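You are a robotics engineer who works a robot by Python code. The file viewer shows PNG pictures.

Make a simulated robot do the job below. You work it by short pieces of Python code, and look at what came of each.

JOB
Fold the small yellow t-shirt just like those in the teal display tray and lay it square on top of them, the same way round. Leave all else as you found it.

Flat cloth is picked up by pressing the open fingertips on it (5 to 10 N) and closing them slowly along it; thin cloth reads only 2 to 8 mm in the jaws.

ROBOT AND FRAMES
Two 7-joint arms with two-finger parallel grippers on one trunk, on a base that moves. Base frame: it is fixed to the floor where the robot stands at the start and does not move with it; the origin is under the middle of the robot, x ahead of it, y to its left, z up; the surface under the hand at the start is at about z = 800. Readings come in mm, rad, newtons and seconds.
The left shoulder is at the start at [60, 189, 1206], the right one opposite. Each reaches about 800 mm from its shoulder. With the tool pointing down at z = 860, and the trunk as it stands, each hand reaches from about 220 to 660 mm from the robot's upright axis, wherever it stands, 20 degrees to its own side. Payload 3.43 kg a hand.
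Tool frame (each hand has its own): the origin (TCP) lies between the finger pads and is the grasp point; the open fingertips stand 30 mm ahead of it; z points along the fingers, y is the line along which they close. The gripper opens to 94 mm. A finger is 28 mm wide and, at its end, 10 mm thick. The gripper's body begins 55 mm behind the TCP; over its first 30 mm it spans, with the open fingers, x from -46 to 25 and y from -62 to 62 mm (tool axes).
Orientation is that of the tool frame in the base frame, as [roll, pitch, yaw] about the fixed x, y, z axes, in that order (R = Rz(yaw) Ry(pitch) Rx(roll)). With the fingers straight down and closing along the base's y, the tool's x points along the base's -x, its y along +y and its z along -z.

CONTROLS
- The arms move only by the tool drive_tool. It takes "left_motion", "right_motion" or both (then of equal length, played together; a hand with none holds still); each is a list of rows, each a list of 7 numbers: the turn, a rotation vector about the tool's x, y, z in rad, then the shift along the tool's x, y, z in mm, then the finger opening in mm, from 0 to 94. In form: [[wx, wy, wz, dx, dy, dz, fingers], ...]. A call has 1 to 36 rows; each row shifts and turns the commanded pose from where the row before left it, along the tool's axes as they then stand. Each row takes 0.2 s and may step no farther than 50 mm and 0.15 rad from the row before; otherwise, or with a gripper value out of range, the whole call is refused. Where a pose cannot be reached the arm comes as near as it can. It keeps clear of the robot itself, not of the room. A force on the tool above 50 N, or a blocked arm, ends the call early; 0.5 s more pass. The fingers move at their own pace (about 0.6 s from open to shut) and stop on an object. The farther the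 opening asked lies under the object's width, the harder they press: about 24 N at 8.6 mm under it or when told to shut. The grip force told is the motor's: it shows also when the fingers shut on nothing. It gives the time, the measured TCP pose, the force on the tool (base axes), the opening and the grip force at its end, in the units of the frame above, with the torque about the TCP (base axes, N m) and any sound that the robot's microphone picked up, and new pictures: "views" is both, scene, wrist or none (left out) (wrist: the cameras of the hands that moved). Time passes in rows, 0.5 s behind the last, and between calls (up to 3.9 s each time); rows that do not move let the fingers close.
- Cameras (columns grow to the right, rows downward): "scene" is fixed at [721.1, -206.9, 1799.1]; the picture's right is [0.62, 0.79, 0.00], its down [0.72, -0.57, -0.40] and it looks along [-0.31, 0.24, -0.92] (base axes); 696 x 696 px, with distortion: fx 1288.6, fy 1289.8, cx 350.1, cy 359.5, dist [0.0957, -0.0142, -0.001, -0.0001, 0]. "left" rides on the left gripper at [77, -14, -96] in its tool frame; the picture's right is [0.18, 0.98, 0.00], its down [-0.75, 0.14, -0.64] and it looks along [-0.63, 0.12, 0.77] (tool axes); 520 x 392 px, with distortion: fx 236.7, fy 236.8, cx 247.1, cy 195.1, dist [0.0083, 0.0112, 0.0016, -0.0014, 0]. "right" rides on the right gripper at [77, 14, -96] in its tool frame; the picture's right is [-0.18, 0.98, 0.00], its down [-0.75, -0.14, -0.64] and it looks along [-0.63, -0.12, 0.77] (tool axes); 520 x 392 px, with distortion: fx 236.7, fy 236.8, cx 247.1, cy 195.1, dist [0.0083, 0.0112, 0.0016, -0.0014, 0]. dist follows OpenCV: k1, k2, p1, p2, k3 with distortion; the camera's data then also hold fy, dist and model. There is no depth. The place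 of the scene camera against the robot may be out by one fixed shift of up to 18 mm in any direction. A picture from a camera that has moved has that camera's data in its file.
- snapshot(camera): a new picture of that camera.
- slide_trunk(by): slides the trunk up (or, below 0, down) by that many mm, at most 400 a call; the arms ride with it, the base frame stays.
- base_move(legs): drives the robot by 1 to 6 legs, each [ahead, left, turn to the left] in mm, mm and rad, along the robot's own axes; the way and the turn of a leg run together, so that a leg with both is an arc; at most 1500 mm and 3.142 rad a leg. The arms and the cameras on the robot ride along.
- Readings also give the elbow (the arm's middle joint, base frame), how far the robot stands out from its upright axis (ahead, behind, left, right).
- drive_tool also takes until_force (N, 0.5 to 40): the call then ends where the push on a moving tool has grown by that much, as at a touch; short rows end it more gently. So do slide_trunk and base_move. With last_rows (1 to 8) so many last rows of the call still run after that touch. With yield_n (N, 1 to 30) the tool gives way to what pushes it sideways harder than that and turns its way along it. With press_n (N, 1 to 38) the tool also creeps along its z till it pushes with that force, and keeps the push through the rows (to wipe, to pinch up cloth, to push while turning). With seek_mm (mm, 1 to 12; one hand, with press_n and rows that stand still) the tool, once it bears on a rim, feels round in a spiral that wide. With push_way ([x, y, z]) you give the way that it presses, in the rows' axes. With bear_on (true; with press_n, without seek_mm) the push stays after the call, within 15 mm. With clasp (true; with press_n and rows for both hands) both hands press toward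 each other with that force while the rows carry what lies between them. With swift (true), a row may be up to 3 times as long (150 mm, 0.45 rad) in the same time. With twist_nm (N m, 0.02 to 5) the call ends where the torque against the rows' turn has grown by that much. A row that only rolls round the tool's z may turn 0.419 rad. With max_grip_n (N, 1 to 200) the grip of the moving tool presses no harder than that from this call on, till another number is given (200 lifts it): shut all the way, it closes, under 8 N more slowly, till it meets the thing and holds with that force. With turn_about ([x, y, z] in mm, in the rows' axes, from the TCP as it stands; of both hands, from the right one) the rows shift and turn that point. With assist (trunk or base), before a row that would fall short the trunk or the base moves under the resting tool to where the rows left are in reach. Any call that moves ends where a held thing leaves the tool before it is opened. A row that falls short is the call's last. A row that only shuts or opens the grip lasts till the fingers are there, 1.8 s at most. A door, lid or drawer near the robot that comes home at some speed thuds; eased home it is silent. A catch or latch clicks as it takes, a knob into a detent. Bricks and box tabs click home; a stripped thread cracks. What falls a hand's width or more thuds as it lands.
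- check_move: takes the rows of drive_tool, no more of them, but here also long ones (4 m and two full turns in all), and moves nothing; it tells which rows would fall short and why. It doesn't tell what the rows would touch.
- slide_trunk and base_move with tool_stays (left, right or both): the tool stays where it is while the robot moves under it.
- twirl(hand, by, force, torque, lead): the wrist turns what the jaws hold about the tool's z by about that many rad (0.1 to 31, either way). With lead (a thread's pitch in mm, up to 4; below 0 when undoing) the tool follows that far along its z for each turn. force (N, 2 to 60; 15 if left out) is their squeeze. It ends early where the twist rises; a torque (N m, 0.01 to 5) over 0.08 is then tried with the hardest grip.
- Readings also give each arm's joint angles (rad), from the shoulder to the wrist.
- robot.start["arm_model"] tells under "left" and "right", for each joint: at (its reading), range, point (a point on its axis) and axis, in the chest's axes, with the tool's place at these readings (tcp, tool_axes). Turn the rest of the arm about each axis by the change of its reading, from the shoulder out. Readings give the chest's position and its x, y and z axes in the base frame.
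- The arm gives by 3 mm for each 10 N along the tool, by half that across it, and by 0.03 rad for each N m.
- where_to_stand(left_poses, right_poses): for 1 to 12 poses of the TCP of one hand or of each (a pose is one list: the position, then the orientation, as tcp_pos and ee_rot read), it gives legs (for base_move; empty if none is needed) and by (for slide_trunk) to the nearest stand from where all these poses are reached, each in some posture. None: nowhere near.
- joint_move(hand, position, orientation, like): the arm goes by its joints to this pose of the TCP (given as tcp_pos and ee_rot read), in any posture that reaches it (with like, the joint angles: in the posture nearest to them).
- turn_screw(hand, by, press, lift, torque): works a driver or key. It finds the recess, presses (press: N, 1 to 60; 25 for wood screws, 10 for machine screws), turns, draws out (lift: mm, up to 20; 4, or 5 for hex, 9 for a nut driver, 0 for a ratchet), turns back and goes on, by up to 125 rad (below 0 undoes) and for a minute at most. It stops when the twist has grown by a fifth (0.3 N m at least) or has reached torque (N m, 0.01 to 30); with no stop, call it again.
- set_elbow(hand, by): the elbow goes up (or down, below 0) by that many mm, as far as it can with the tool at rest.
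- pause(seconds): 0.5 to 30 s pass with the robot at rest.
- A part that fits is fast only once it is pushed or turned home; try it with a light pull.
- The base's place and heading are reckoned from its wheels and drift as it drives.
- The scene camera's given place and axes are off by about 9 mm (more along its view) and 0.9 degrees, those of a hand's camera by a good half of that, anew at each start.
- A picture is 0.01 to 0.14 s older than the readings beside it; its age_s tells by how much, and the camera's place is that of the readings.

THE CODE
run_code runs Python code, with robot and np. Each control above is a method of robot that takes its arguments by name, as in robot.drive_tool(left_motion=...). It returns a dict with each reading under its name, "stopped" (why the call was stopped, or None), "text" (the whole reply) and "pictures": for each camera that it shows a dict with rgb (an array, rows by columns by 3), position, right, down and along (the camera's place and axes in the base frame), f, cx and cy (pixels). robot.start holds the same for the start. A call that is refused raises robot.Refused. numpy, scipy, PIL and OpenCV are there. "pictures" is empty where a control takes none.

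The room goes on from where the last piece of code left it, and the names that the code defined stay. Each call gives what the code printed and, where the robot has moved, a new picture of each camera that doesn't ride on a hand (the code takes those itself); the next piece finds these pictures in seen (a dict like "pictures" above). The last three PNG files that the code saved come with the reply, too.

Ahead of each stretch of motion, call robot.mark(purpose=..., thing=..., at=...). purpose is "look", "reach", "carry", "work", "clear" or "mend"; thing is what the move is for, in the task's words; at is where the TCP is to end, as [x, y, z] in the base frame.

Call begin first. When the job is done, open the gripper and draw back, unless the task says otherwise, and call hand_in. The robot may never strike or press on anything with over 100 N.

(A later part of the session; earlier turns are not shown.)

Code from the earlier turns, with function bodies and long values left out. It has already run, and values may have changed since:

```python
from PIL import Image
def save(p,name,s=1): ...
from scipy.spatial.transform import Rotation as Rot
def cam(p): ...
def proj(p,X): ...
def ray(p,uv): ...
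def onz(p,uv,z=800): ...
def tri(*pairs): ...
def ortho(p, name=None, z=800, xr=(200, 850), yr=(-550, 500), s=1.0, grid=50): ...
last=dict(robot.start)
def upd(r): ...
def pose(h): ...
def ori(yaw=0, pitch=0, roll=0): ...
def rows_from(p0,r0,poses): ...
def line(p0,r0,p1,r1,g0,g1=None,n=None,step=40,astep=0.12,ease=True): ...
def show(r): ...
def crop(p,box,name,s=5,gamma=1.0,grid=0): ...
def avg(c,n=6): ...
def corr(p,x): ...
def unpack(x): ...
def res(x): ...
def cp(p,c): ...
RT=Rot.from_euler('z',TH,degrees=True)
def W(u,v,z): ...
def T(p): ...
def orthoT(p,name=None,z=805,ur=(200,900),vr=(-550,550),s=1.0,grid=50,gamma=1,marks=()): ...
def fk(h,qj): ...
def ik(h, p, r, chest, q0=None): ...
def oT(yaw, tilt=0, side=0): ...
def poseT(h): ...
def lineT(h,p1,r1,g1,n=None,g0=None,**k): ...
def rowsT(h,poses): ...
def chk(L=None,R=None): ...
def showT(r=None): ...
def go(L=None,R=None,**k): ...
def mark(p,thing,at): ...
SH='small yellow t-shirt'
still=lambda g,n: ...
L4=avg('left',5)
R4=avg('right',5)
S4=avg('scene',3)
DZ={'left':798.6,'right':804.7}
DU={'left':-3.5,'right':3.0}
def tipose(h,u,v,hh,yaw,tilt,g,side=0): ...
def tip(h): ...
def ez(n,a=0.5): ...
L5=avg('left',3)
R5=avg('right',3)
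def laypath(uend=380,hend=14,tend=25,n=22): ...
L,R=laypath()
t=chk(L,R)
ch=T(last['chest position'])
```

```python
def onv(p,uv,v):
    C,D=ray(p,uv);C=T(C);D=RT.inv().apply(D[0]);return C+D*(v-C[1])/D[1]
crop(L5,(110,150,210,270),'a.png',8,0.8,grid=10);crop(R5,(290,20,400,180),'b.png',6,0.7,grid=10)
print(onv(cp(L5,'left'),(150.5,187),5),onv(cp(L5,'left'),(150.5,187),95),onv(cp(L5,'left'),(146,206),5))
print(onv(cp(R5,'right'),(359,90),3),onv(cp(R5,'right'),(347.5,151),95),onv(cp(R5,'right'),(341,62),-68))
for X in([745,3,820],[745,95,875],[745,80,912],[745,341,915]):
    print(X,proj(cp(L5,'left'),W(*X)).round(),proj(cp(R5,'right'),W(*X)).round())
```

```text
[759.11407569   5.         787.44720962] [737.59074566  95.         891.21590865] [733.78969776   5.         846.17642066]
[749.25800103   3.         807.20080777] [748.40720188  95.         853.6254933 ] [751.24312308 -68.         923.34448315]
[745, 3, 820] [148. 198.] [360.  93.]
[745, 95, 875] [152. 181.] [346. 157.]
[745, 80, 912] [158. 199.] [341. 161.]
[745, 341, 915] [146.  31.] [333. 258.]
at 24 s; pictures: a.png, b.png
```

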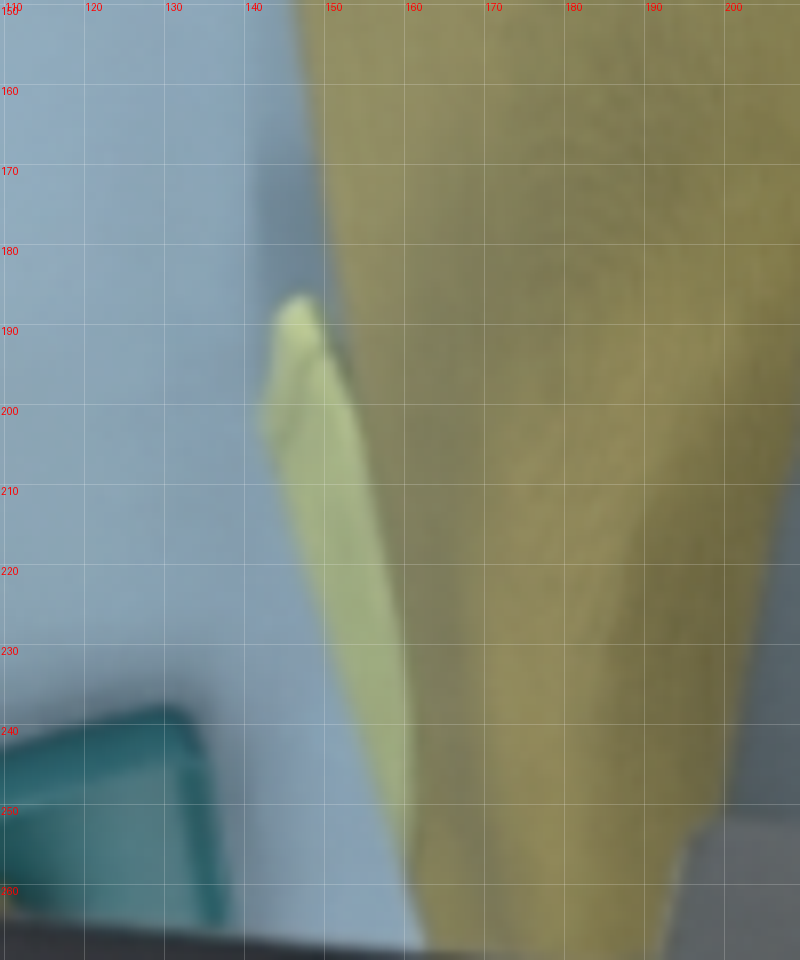

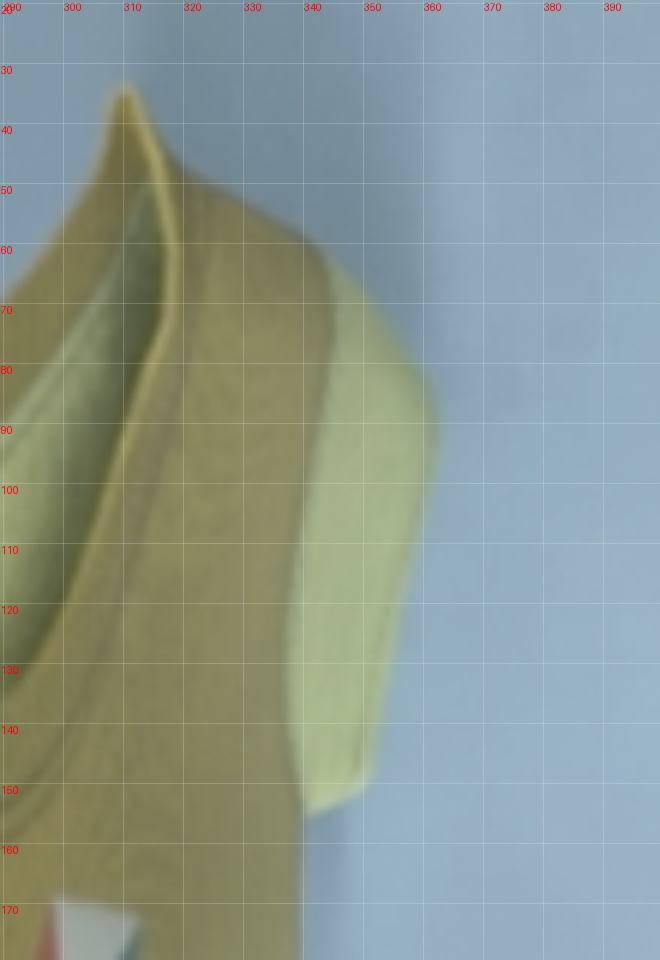

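```python
SHO={'left':np.array([146,257.5]),'right':np.array([146,-120.5])}
def tipose2(h,u,v,hh,yaw,tilt,g,k=1.0):
    az=k*np.degrees(np.arctan2(v-SHO[h][1],u-SHO[h][0]))
    Rz=Rot.from_euler('z',az,degrees=True)
    r=Rz*Rot.from_euler('y',-tilt,degrees=True)*Rz.inv()*ori(yaw)
    return (np.array([u+DU[h],v,DZ[h]+hh])-r.apply([0,0,30]),r,g)
from scipy.interpolate import PchipInterpolator as PC
hf=PC([362,375,500,617,687,720,745],[14,20,140,253,320,341,352])
L=[];R=[]
for t in ez(22,0.4):
    u=745+(362-745)*t;tl=32+(12-32)*t;k=min(1,t*2.5)
    L.append(tipose2('left',u,321,float(hf(u)),-90,tl,0,k));R.append(tipose2('right',u,-64,float(hf(u)),90,tl,0,k))
t=chk(L,R)
if 'every row' in t:
    mark('work',SH,R[-1][0]);r=go(L,R,views='wrist')
    save(r['pictures']['left'],'a.png',2);save(r['pictures']['right'],'b.png',2)
    orthoT(cp(robot.snapshot(camera='scene')['pictures']['scene'],'scene'),'c.png',ur=(270,780),vr=(-160,420),s=1.8)
```

```text
left_motion 22 max step 28.5 0.021
right_motion 22 max step 28.5 0.021
every row is in reach
left [353.3 319.4 841.3] z [ 0.2   0.06 -0.98] y [ 0.98 -0.01  0.2 ] F [ 0.1 -0.8  0.1] w 4.6 24.3 q [ 0.29  0.6   0.96  1.99  0.   -0.63 -1.87]
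right [357.7 -66.1 848.5] z [ 0.2   0.05 -0.98] y [-0.98  0.01 -0.2 ] F [0.2 1.2 0.1] w 5.1 23.8 q [-0.25  0.6   0.91  2.03 -0.01 -0.61 -1.32]
t 29.5 stopped None chest [96.5, 53.8, 1206.3]
at 30 s; pictures: scene, a.png, b.png, c.png
```

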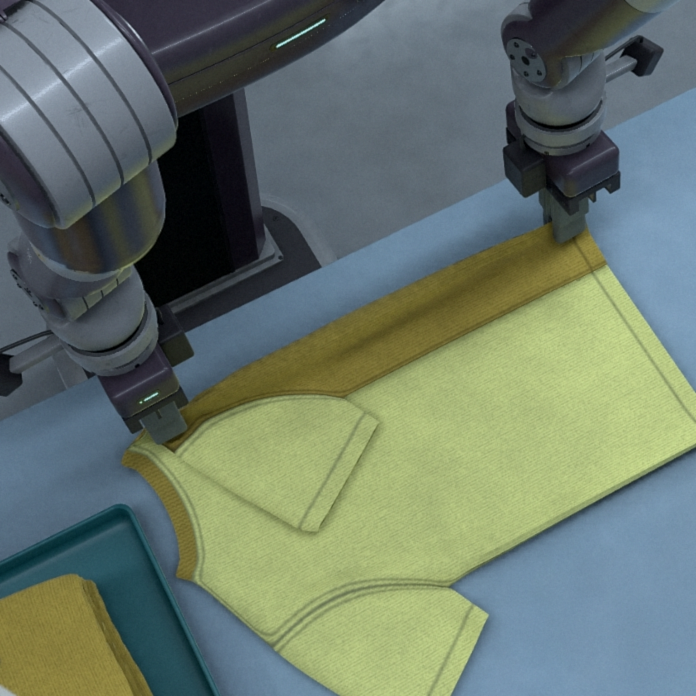

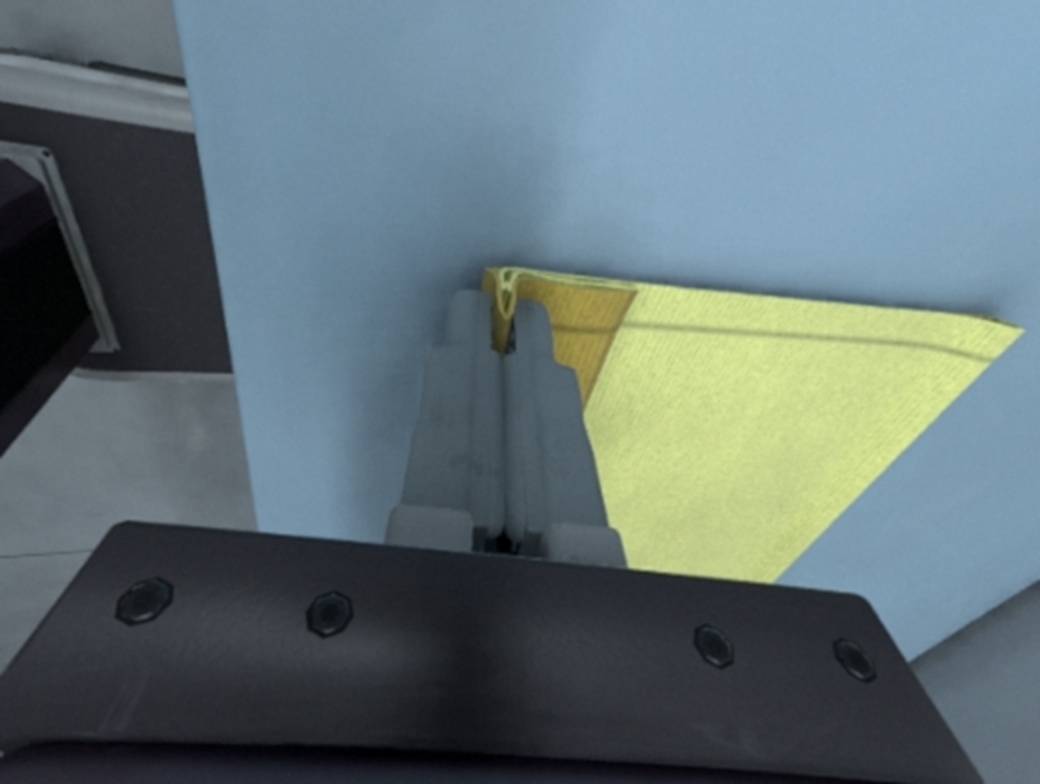

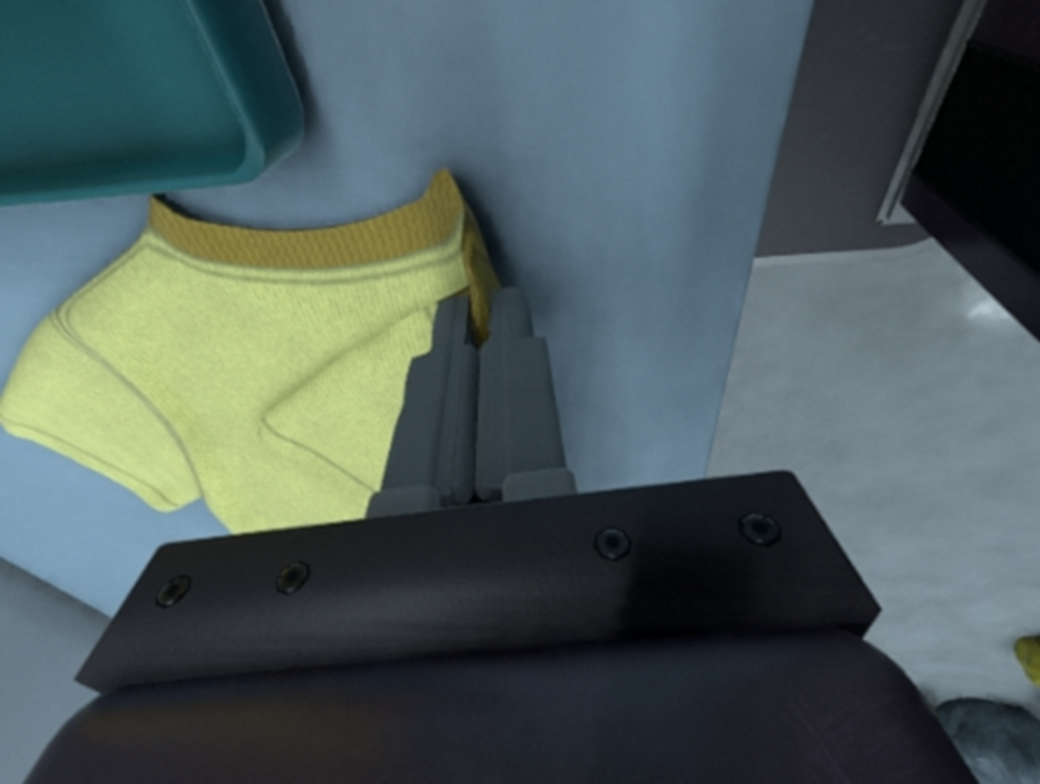

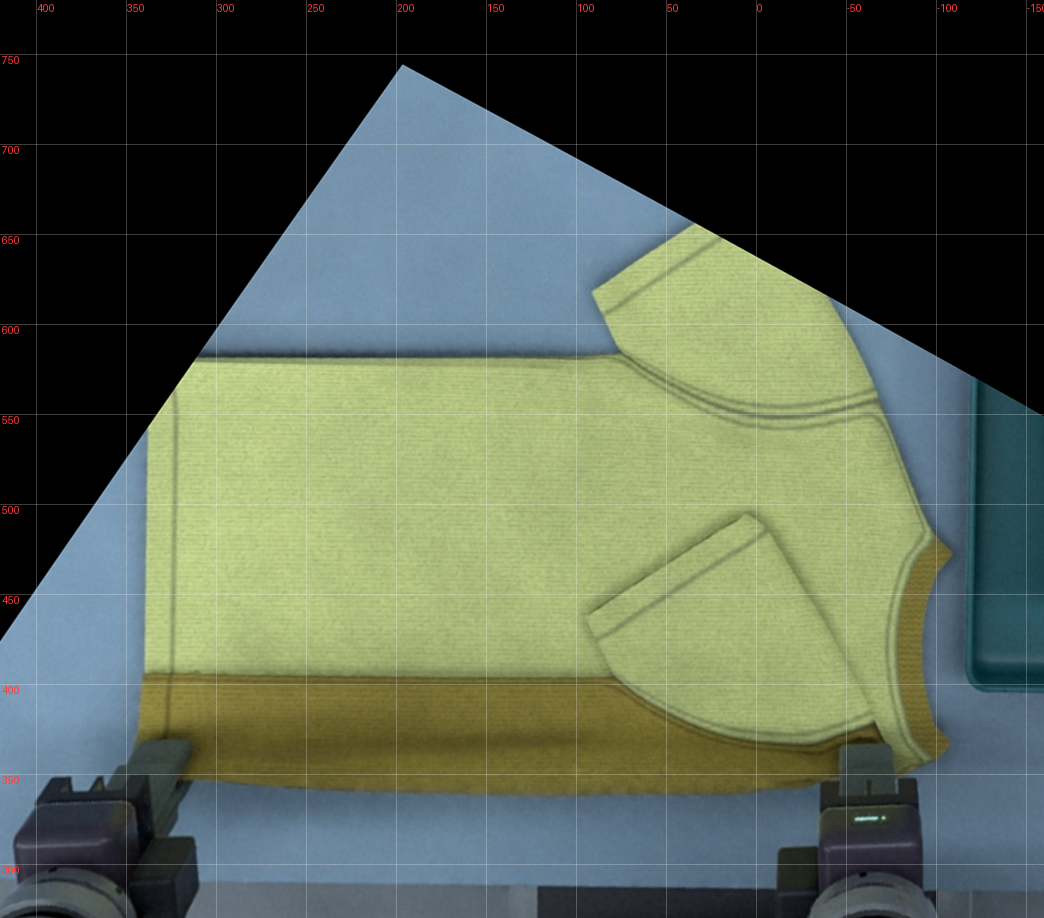

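```python
def spline(h,keys,n,yaw,k=1.0,a=0.35):
    # keys: (s,u,v,height,tilt,grip) of the fingertips
    K=np.array(keys,float);f=PC(K[:,0],K[:,1:]);out=[]
    for t in ez(n,a):
        u,v,hh,tl,g=f(K[0,0]+t*(K[-1,0]-K[0,0]));out.append(tipose2(h,u,v,hh,yaw,tl,g,k))
    return out
L=spline('left',[(0,362,321,14,12,4),(1,344,321,14,10,40),(2,336,321,45,6,44),(3,380,319,78,3,40),(5.5,570,314,55,0,36)],18,-90)
R=spline('right',[(0,362,-64,14,12,4),(1,344,-64,14,10,40),(2,336,-63,45,6,44),(3,385,-52,80,3,40),(5.5,652,6,55,0,36)],18,90)
t=chk(L,R)
if 'every row' in t:
    mark('clear',SH,L[6][0]);r=go(L[:7],R[:7]) if False else None
    mark('reach',SH,R[-1][0]);r=go(L,R)
    L6=avg('left',3);R6=avg('right',3);S6=avg('scene',3)
    Image.fromarray(np.hstack([L6['rgb'],R6['rgb']])).resize((1560,588),Image.LANCZOS).save('a.png')
    A=orthoT(cp(L6,'left'),None,ur=(300,720),vr=(150,400),s=2);B=orthoT(cp(R6,'right'),None,ur=(300,720),vr=(-140,110),s=2)
    Image.fromarray(np.hstack([A,B])).save('b.png')
    orthoT(cp(S6,'scene'),'c.png',ur=(270,780),vr=(-160,420),s=1.8)
```

```text
left_motion 18 max step 25.1 0.026
right_motion 18 max step 36.9 0.026
every row is in reach
left [566.  314.4 883.9] z [ 0.  0. -1.] y [1. 0. 0.] F [-0.2  0.2  0. ] w 37.7 0.0 q [ 0.14  0.84  0.47  1.42 -0.    0.41 -1.7 ]
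right [654.8   6.3 889.3] z [-0. -0. -1.] y [-1. -0.  0.] F [-0.1  0.4  0.1] w 37.7 0.1 q [-0.25  1.23  0.1   1.04 -0.    0.77 -1.32]
t 33.8 stopped None chest [97.5, 53.8, 1209.4]
at 34 s; pictures: scene, a.png, b.png, c.png
```

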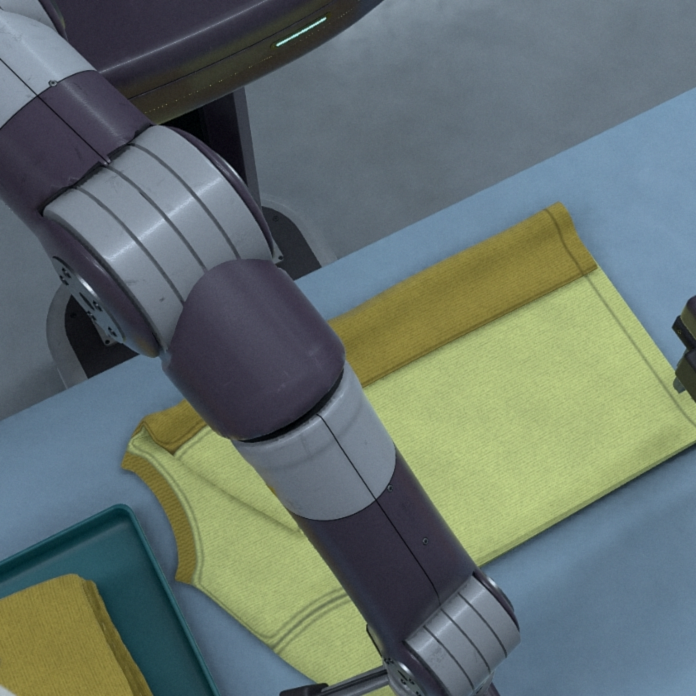

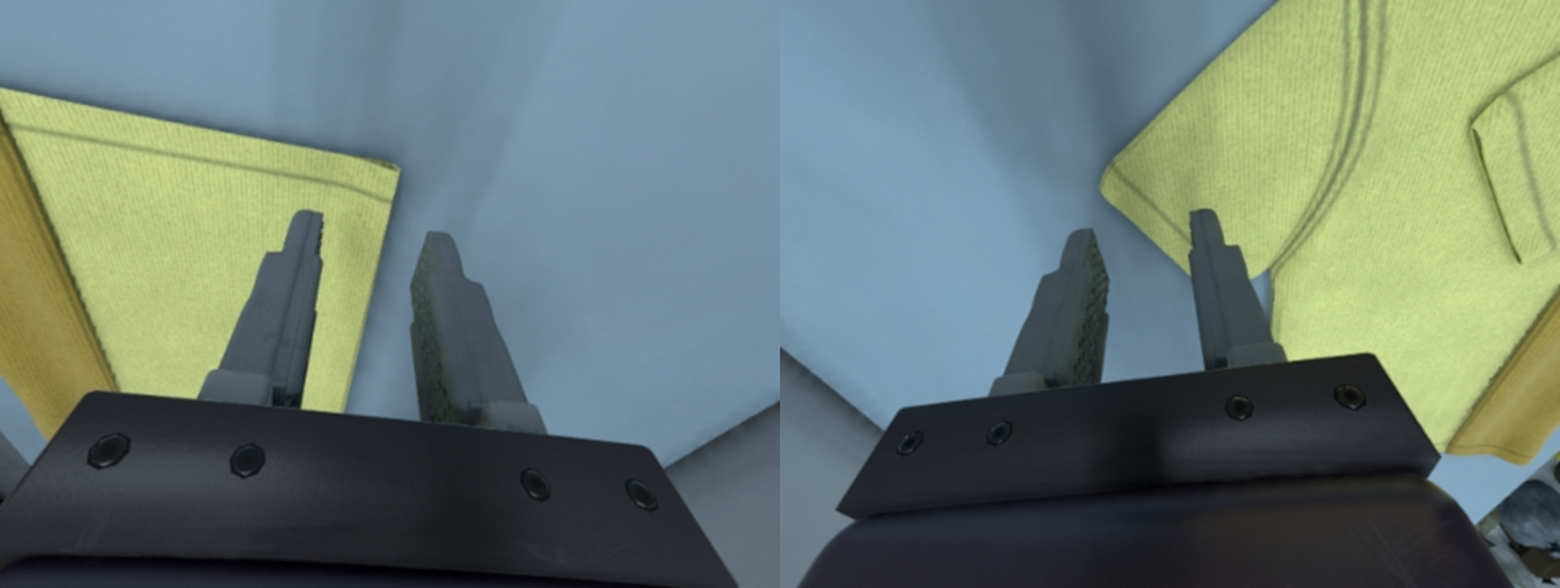

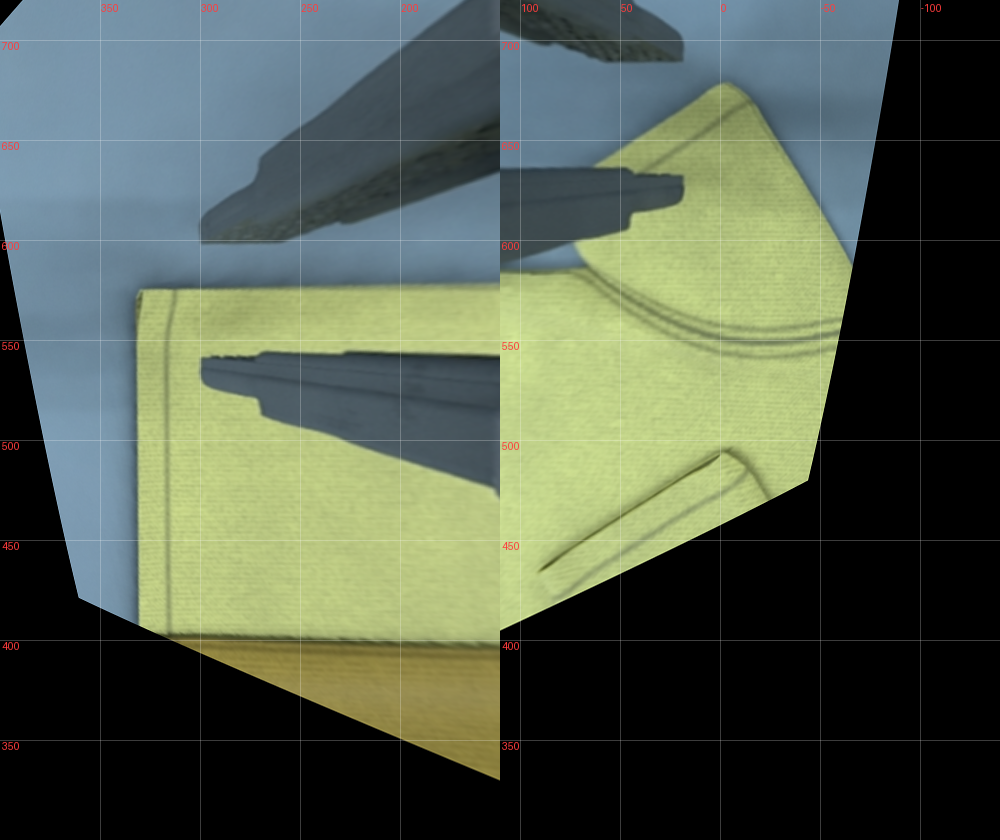

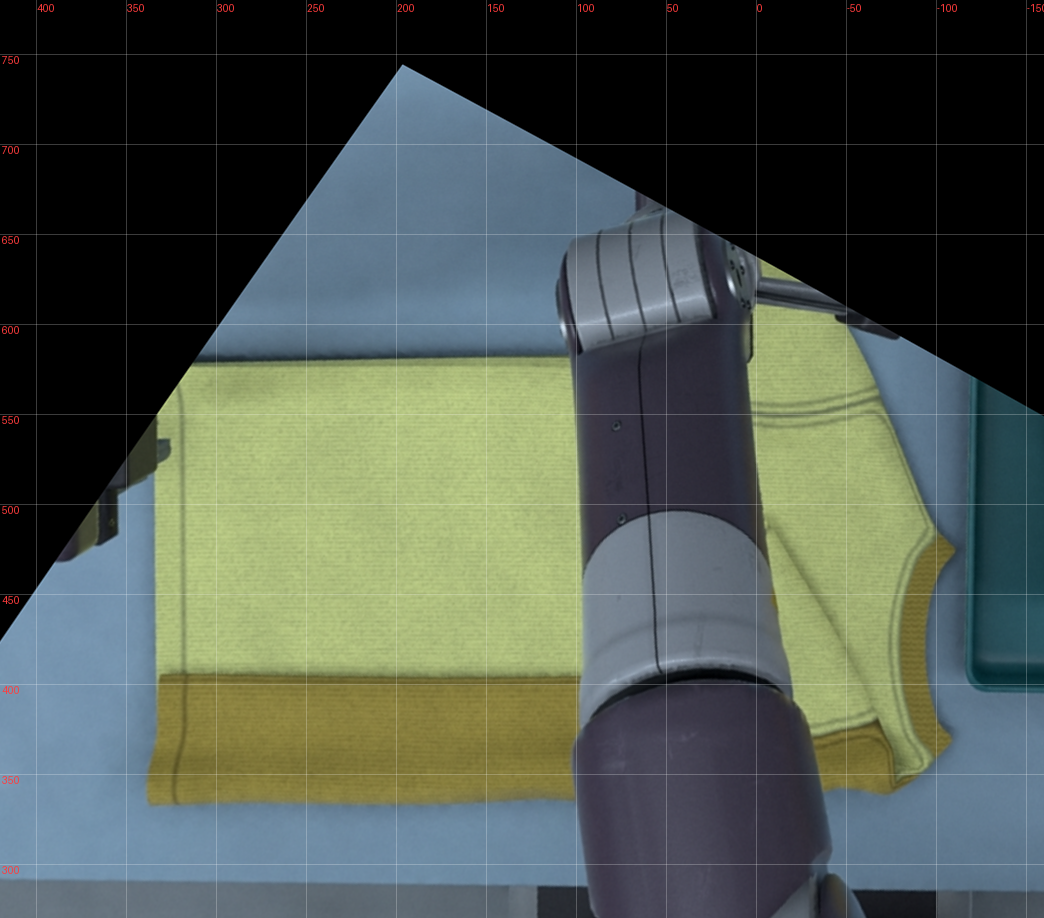

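```python
def to(h,target,n,g0=None):
    p,r,g=target;return lineT(h,p,r,g,n=n,g0=g if g0 is None else g0)
L=to('left',tipose('left',569,311,7,-90,0,36),4);R=to('right',tipose('right',647,1,7,90,0,36),4)
go(L,R)
mark('work',SH,R[-1][0])
gs=[36,36,36,36,32,28,24,20,16,12,0,0]
dl=[0,0,0,0,2,2,2,2,2,2,3,0]
r=upd(robot.drive_tool(left_motion=[[0,0,0,0,-d,0,g] for d,g in zip(dl,gs)],right_motion=[[0,0,0,0,d,0,g] for d,g in zip(dl,gs)],press_n=6.5,views='wrist'));showT()
print(tip('left'),tip('right'))
crop(r['pictures']['left'],(150,80,350,230),'a.png',5);crop(r['pictures']['right'],(150,80,350,230),'b.png',5)
```

```text
left [566.1 311.2 834.9] z [-0.  0. -1.] y [ 1.  0. -0.] F [-0.1 -0.   0.1] w 37.7 0.0 q [ 0.13  0.98  0.48  1.33 -0.    0.36 -1.69]
right [650.9   1.  840.9] z [-0. -0. -1.] y [-1. -0.  0.] F [0.1 0.4 0.4] w 37.7 0.0 q [-0.24  1.34  0.11  0.98 -0.    0.71 -1.33]
t 35.1 stopped None chest [98.3, 53.9, 1209.5]
left [552.1 311.3 829.1] z [ 0.  0. -1.] y [ 1.   -0.01  0.  ] F [ 1.6 -0.1  6.6] w 3.9 3.7 q [ 0.14  0.96  0.51  1.36 -0.    0.3  -1.71]
right [636.9   1.1 835. ] z [ 0.  0. -1.] y [-1. -0. -0.] F [1.6 0.2 5.6] w 3.9 5.5 q [-0.25  1.3   0.16  1.04  0.    0.64 -1.33]
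t 37.7 stopped None chest [97.4, 53.5, 1209.3]
[5.55702008e+02 3.11350174e+02 5.00253607e-01] [6.34054566e+02 1.20227747e+00 3.00253607e-01]
at 38 s; pictures: scene, a.png, b.png
```

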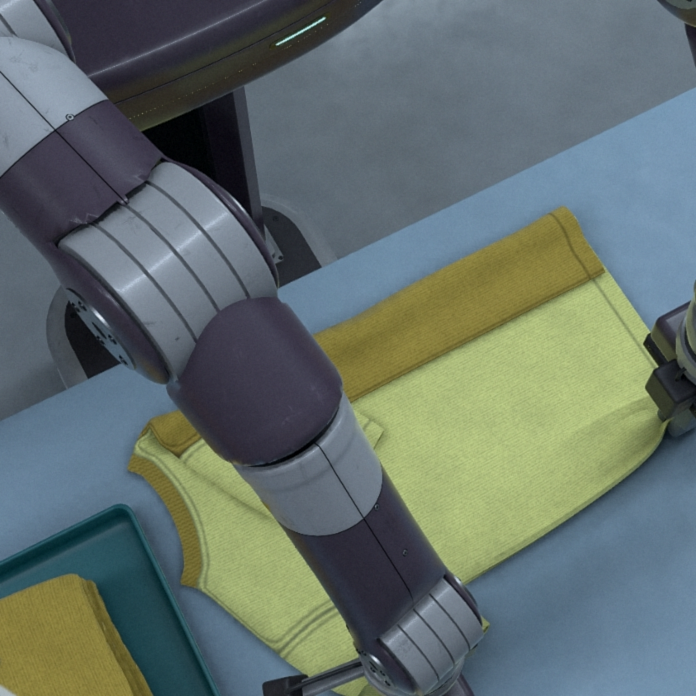

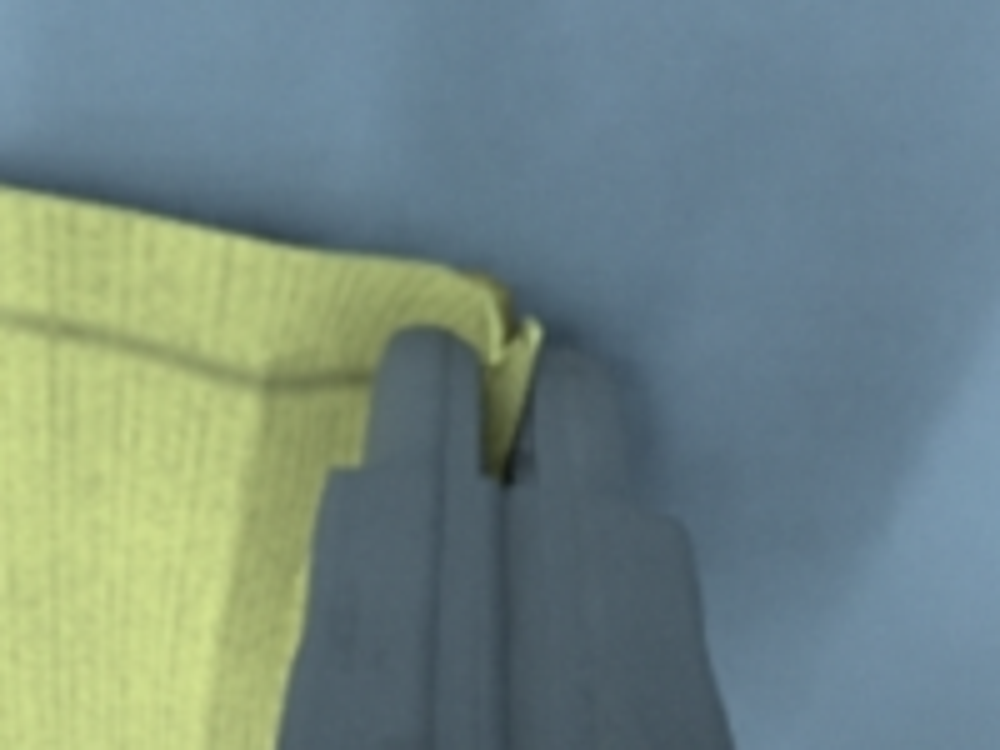

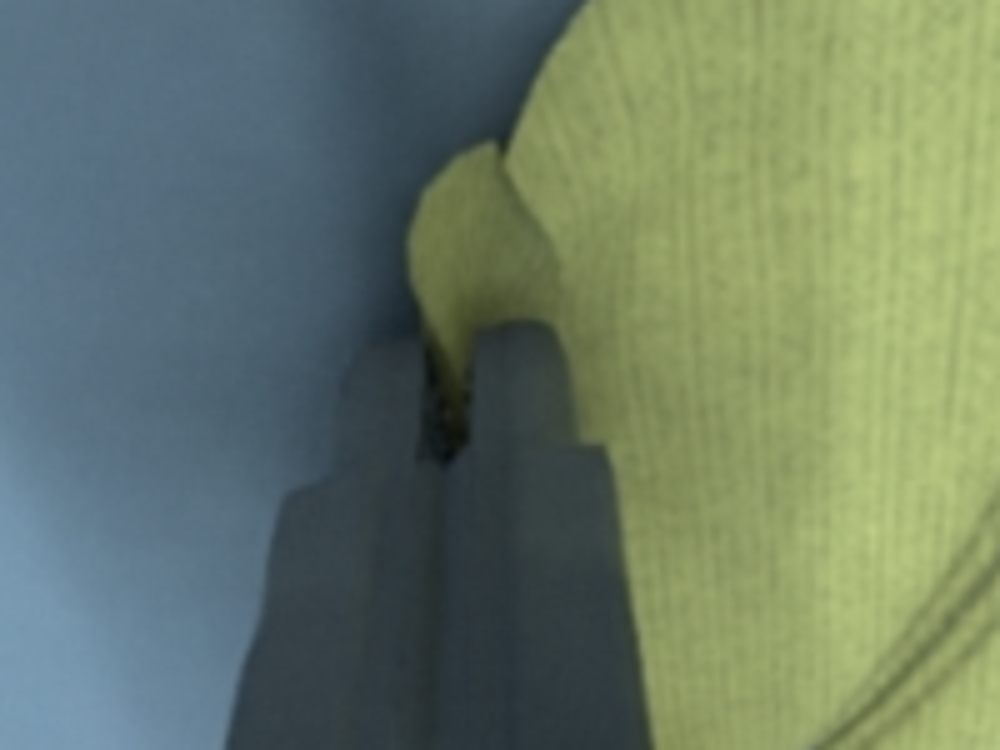

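```python
r=robot.snapshot(camera='scene');print({k:r[k] for k in r if 'finger' in k or 'grip' in k})
S7=avg('scene',3)
orthoT(cp(S7,'scene'),'c.png',ur=(300,700),vr=(-140,380),s=2.2,grid=20)
```

```text
{}
at 38 s; pictures: c.png
```

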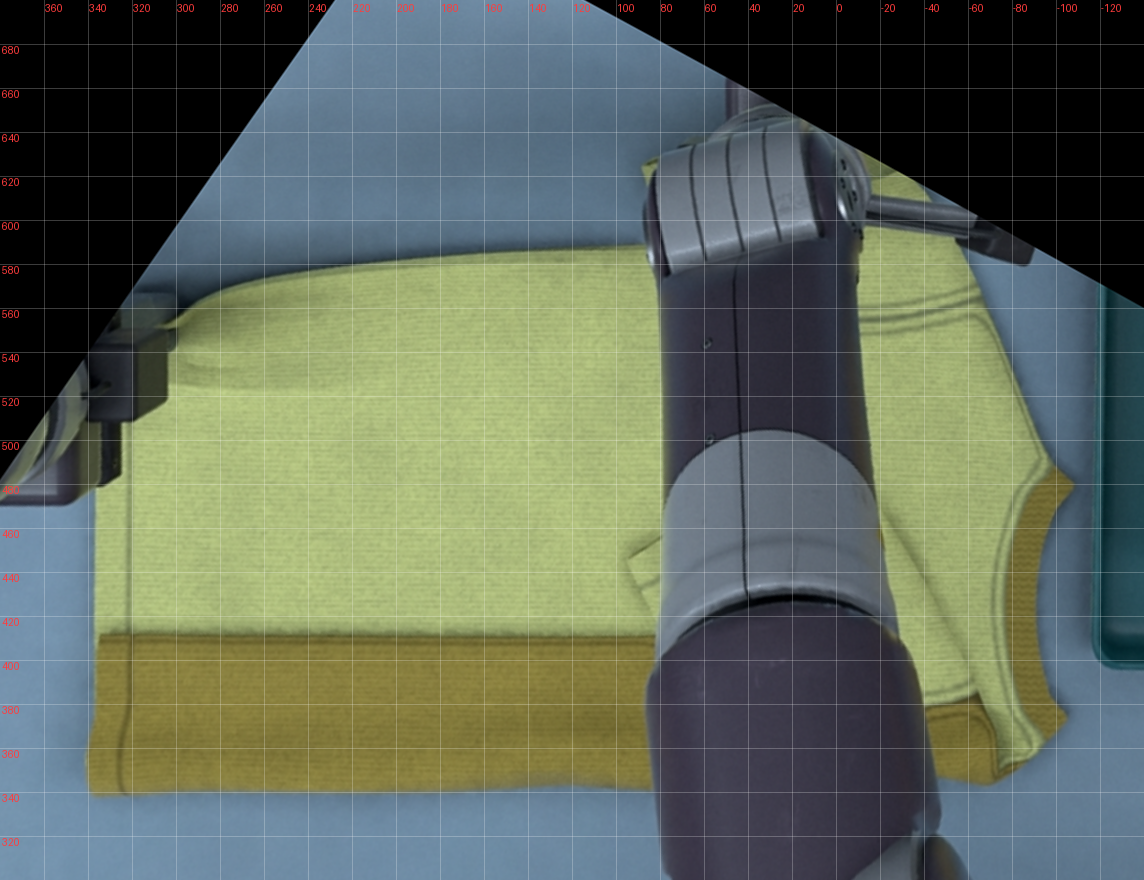

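```python
r=upd(robot.drive_tool(left_motion=still(0,1),right_motion=still(0,1)));showT()
L=[];R=[]
for t in ez(16,0.4):
    th=np.pi*t
    c=(1-np.cos(th))/2
    L.append(tipose2('left',555.7+(487-555.7)*c,311.3,42*np.sin(th)+16*t,-90,28*t,0))
    R.append(tipose2('right',634+(411-634)*c,1.2,104*np.sin(th)+20*t,90,16*t,0))
t=chk(L,R)
if 'every row' in t and min(last['left_finger_force'],last['right_finger_force'])>10:
    mark('work',SH,R[-1][0]);r=go(L,R,views='wrist')
    save(r['pictures']['left'],'a.png',2);save(r['pictures']['right'],'b.png',2)
    orthoT(cp(avg('scene',3),'scene'),'c.png',ur=(300,700),vr=(-140,380),s=2.2,grid=20)
```

```text
left [552.  311.3 829.1] z [ 0.  0. -1.] y [ 1.   -0.01  0.  ] F [ 1.6 -0.1  6.7] w 3.9 3.2 q [ 0.14  0.96  0.51  1.36 -0.    0.3  -1.71]
right [636.8   1.1 835. ] z [ 0.  0. -1.] y [-1. -0. -0.] F [1.6 0.2 5.9] w 3.9 6.0 q [-0.25  1.3   0.16  1.04  0.    0.64 -1.33]
t 38.0 stopped None chest [97.4, 53.5, 1209.3]
left_motion 16 max step 9.6 0.037
right_motion 16 max step 26.9 0.021
every row is in reach
at 38 s; pictures: scene
```

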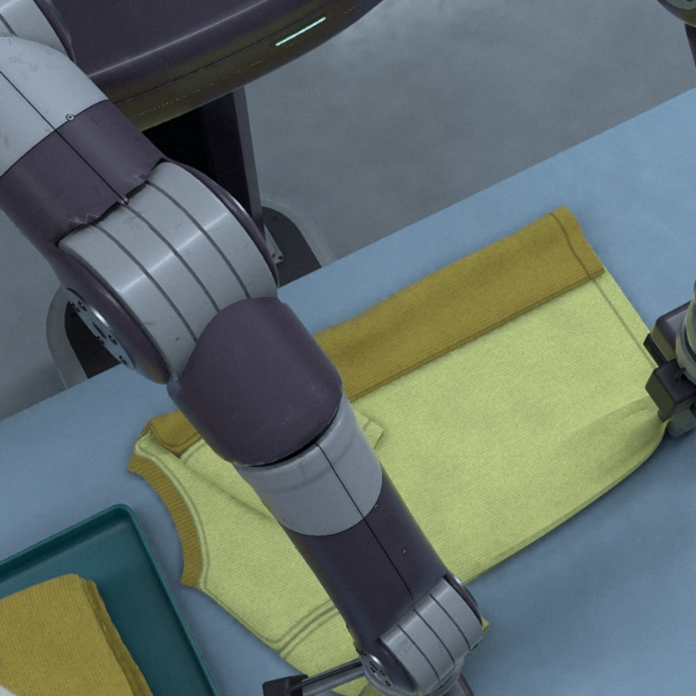

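```python
mark('work',SH,R[-1][0]);r=go(L,R,views='wrist')
save(r['pictures']['left'],'a.png',2);save(r['pictures']['right'],'b.png',2)
orthoT(cp(avg('scene',3),'scene'),'c.png',ur=(300,700),vr=(-140,380),s=2.2,grid=20)
```

```text
left [468.4 309.4 839.5] z [ 0.46  0.07 -0.89] y [ 0.89 -0.01  0.46] F [-0.4  0.1  0.3] w 3.9 3.1 q [ 0.17  0.55  1.1   1.65 -0.   -0.64 -1.72]
right [404.7  -2.2 851. ] z [ 0.25  0.11 -0.96] y [-0.97  0.01 -0.25] F [0.4 0.3 0.7] w 3.9 5.7 q [-0.43  0.69  0.72  1.98 -0.   -0.53 -1.14]
t 41.7 stopped None chest [97.1, 53.9, 1205.8]
at 43 s; pictures: scene, a.png, b.png, c.png
```

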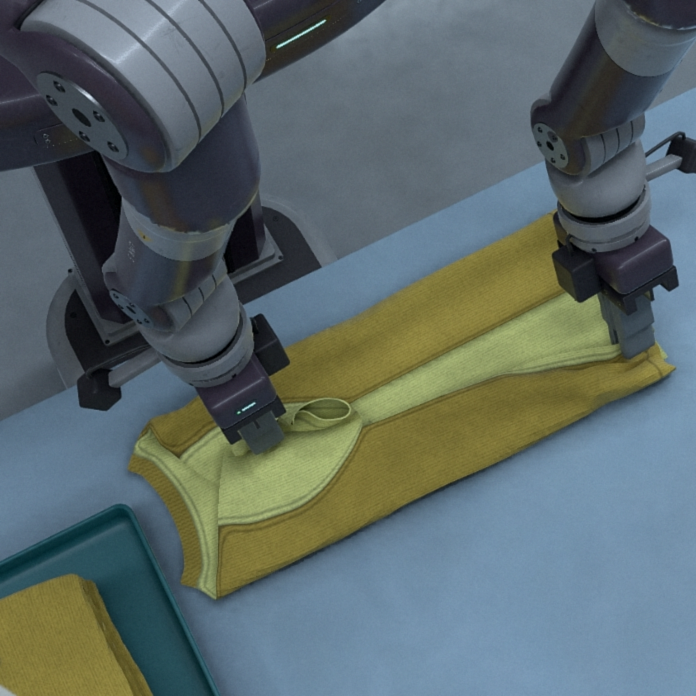

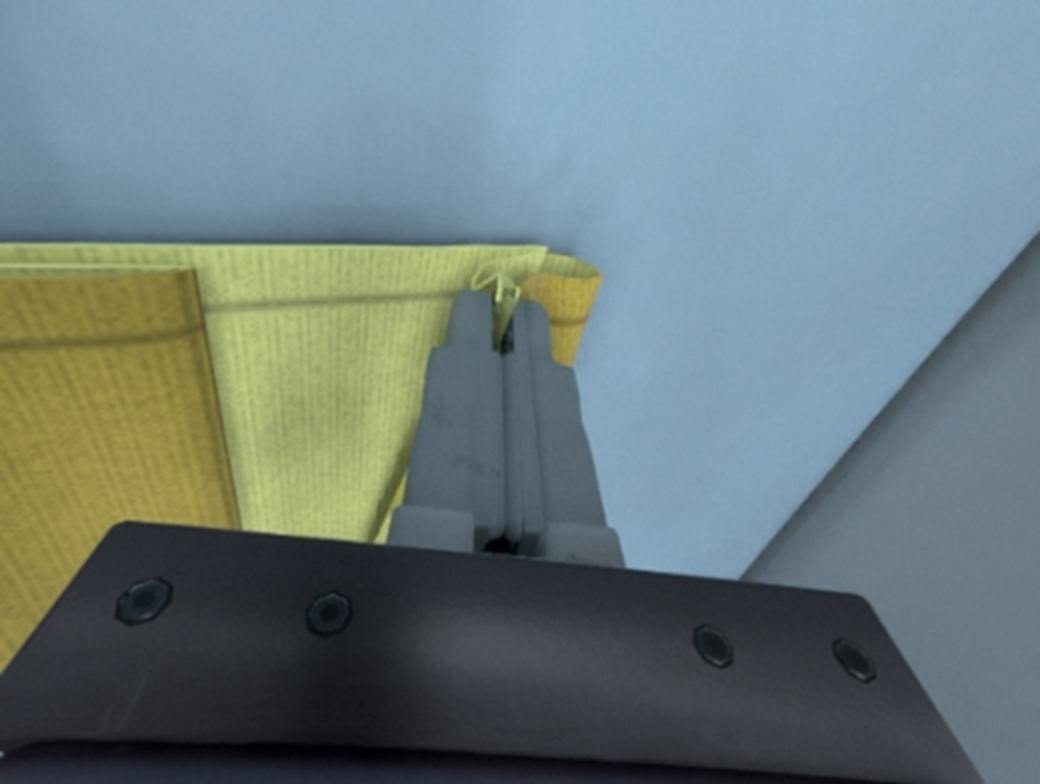

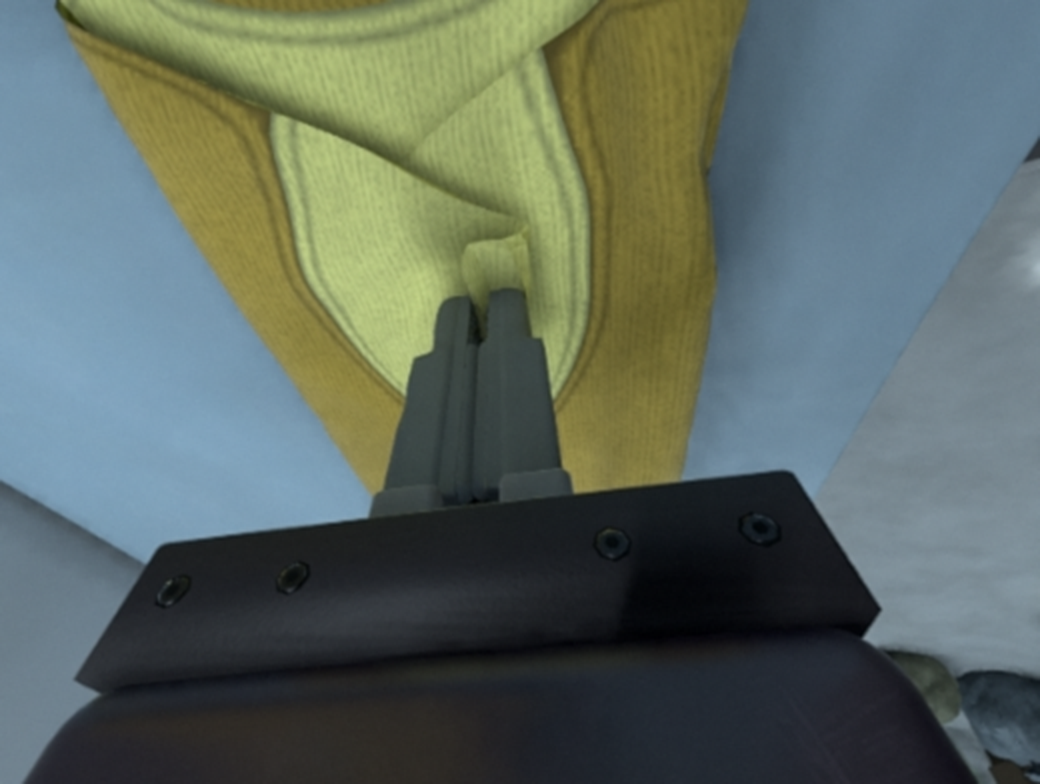

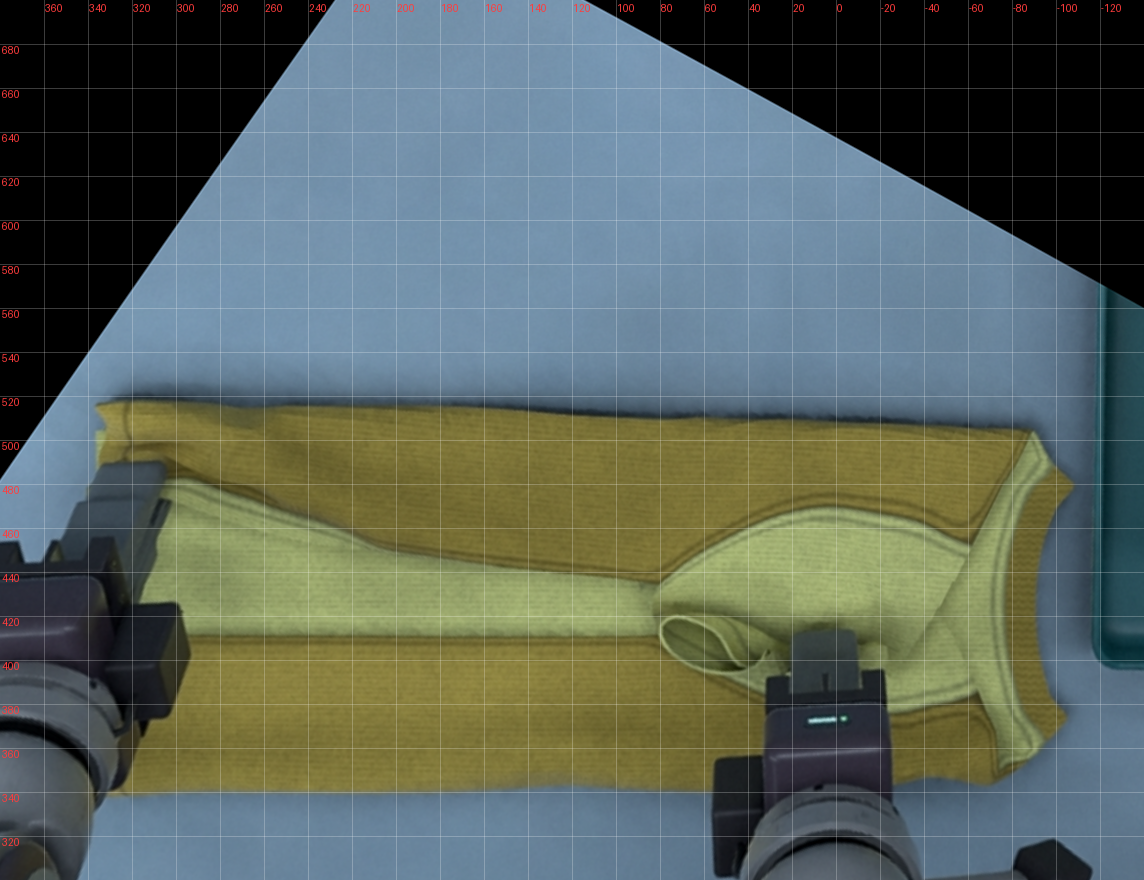

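```python
R=spline('right',[(0,411,1.2,20,16,0),(1,440,1.2,65,12,0),(2,482,1.2,90,10,0),(3,456,1.2,58,13,0),(4,438,1.2,21,16,0)],12,90)
L=spline('left',[(0,487,311.3,16,28,0),(1,495,311.3,27,26,0),(2,506,311.3,33,24,0),(3,498,311.3,27,26,0),(4,491,311.3,16,28,0)],12,-90)
mark('mend',SH,R[-1][0]);r=go(L,R,views='wrist')
save(r['pictures']['left'],'a.png',2);save(r['pictures']['right'],'b.png',2)
orthoT(cp(avg('scene',3),'scene'),'c.png',z=812,ur=(300,600),vr=(-140,380),s=2.2,grid=20)
```

```text
left [474.6 309.1 840.5] z [ 0.47  0.07 -0.88] y [ 0.88 -0.02  0.47] F [-0.   0.2  0. ] w 3.9 2.9 q [ 0.16  0.55  1.09  1.64  0.   -0.64 -1.73]
right [433.3  -2.5 854.1] z [ 0.26  0.11 -0.96] y [-0.97  0.02 -0.26] F [0.4 0.1 0.2] w 3.9 5.7 q [-0.39  0.7   0.69  1.93 -0.   -0.45 -1.18]
t 45.6 stopped None chest [97.2, 53.8, 1205.8]
at 46 s; pictures: scene, a.png, b.png, c.png
```

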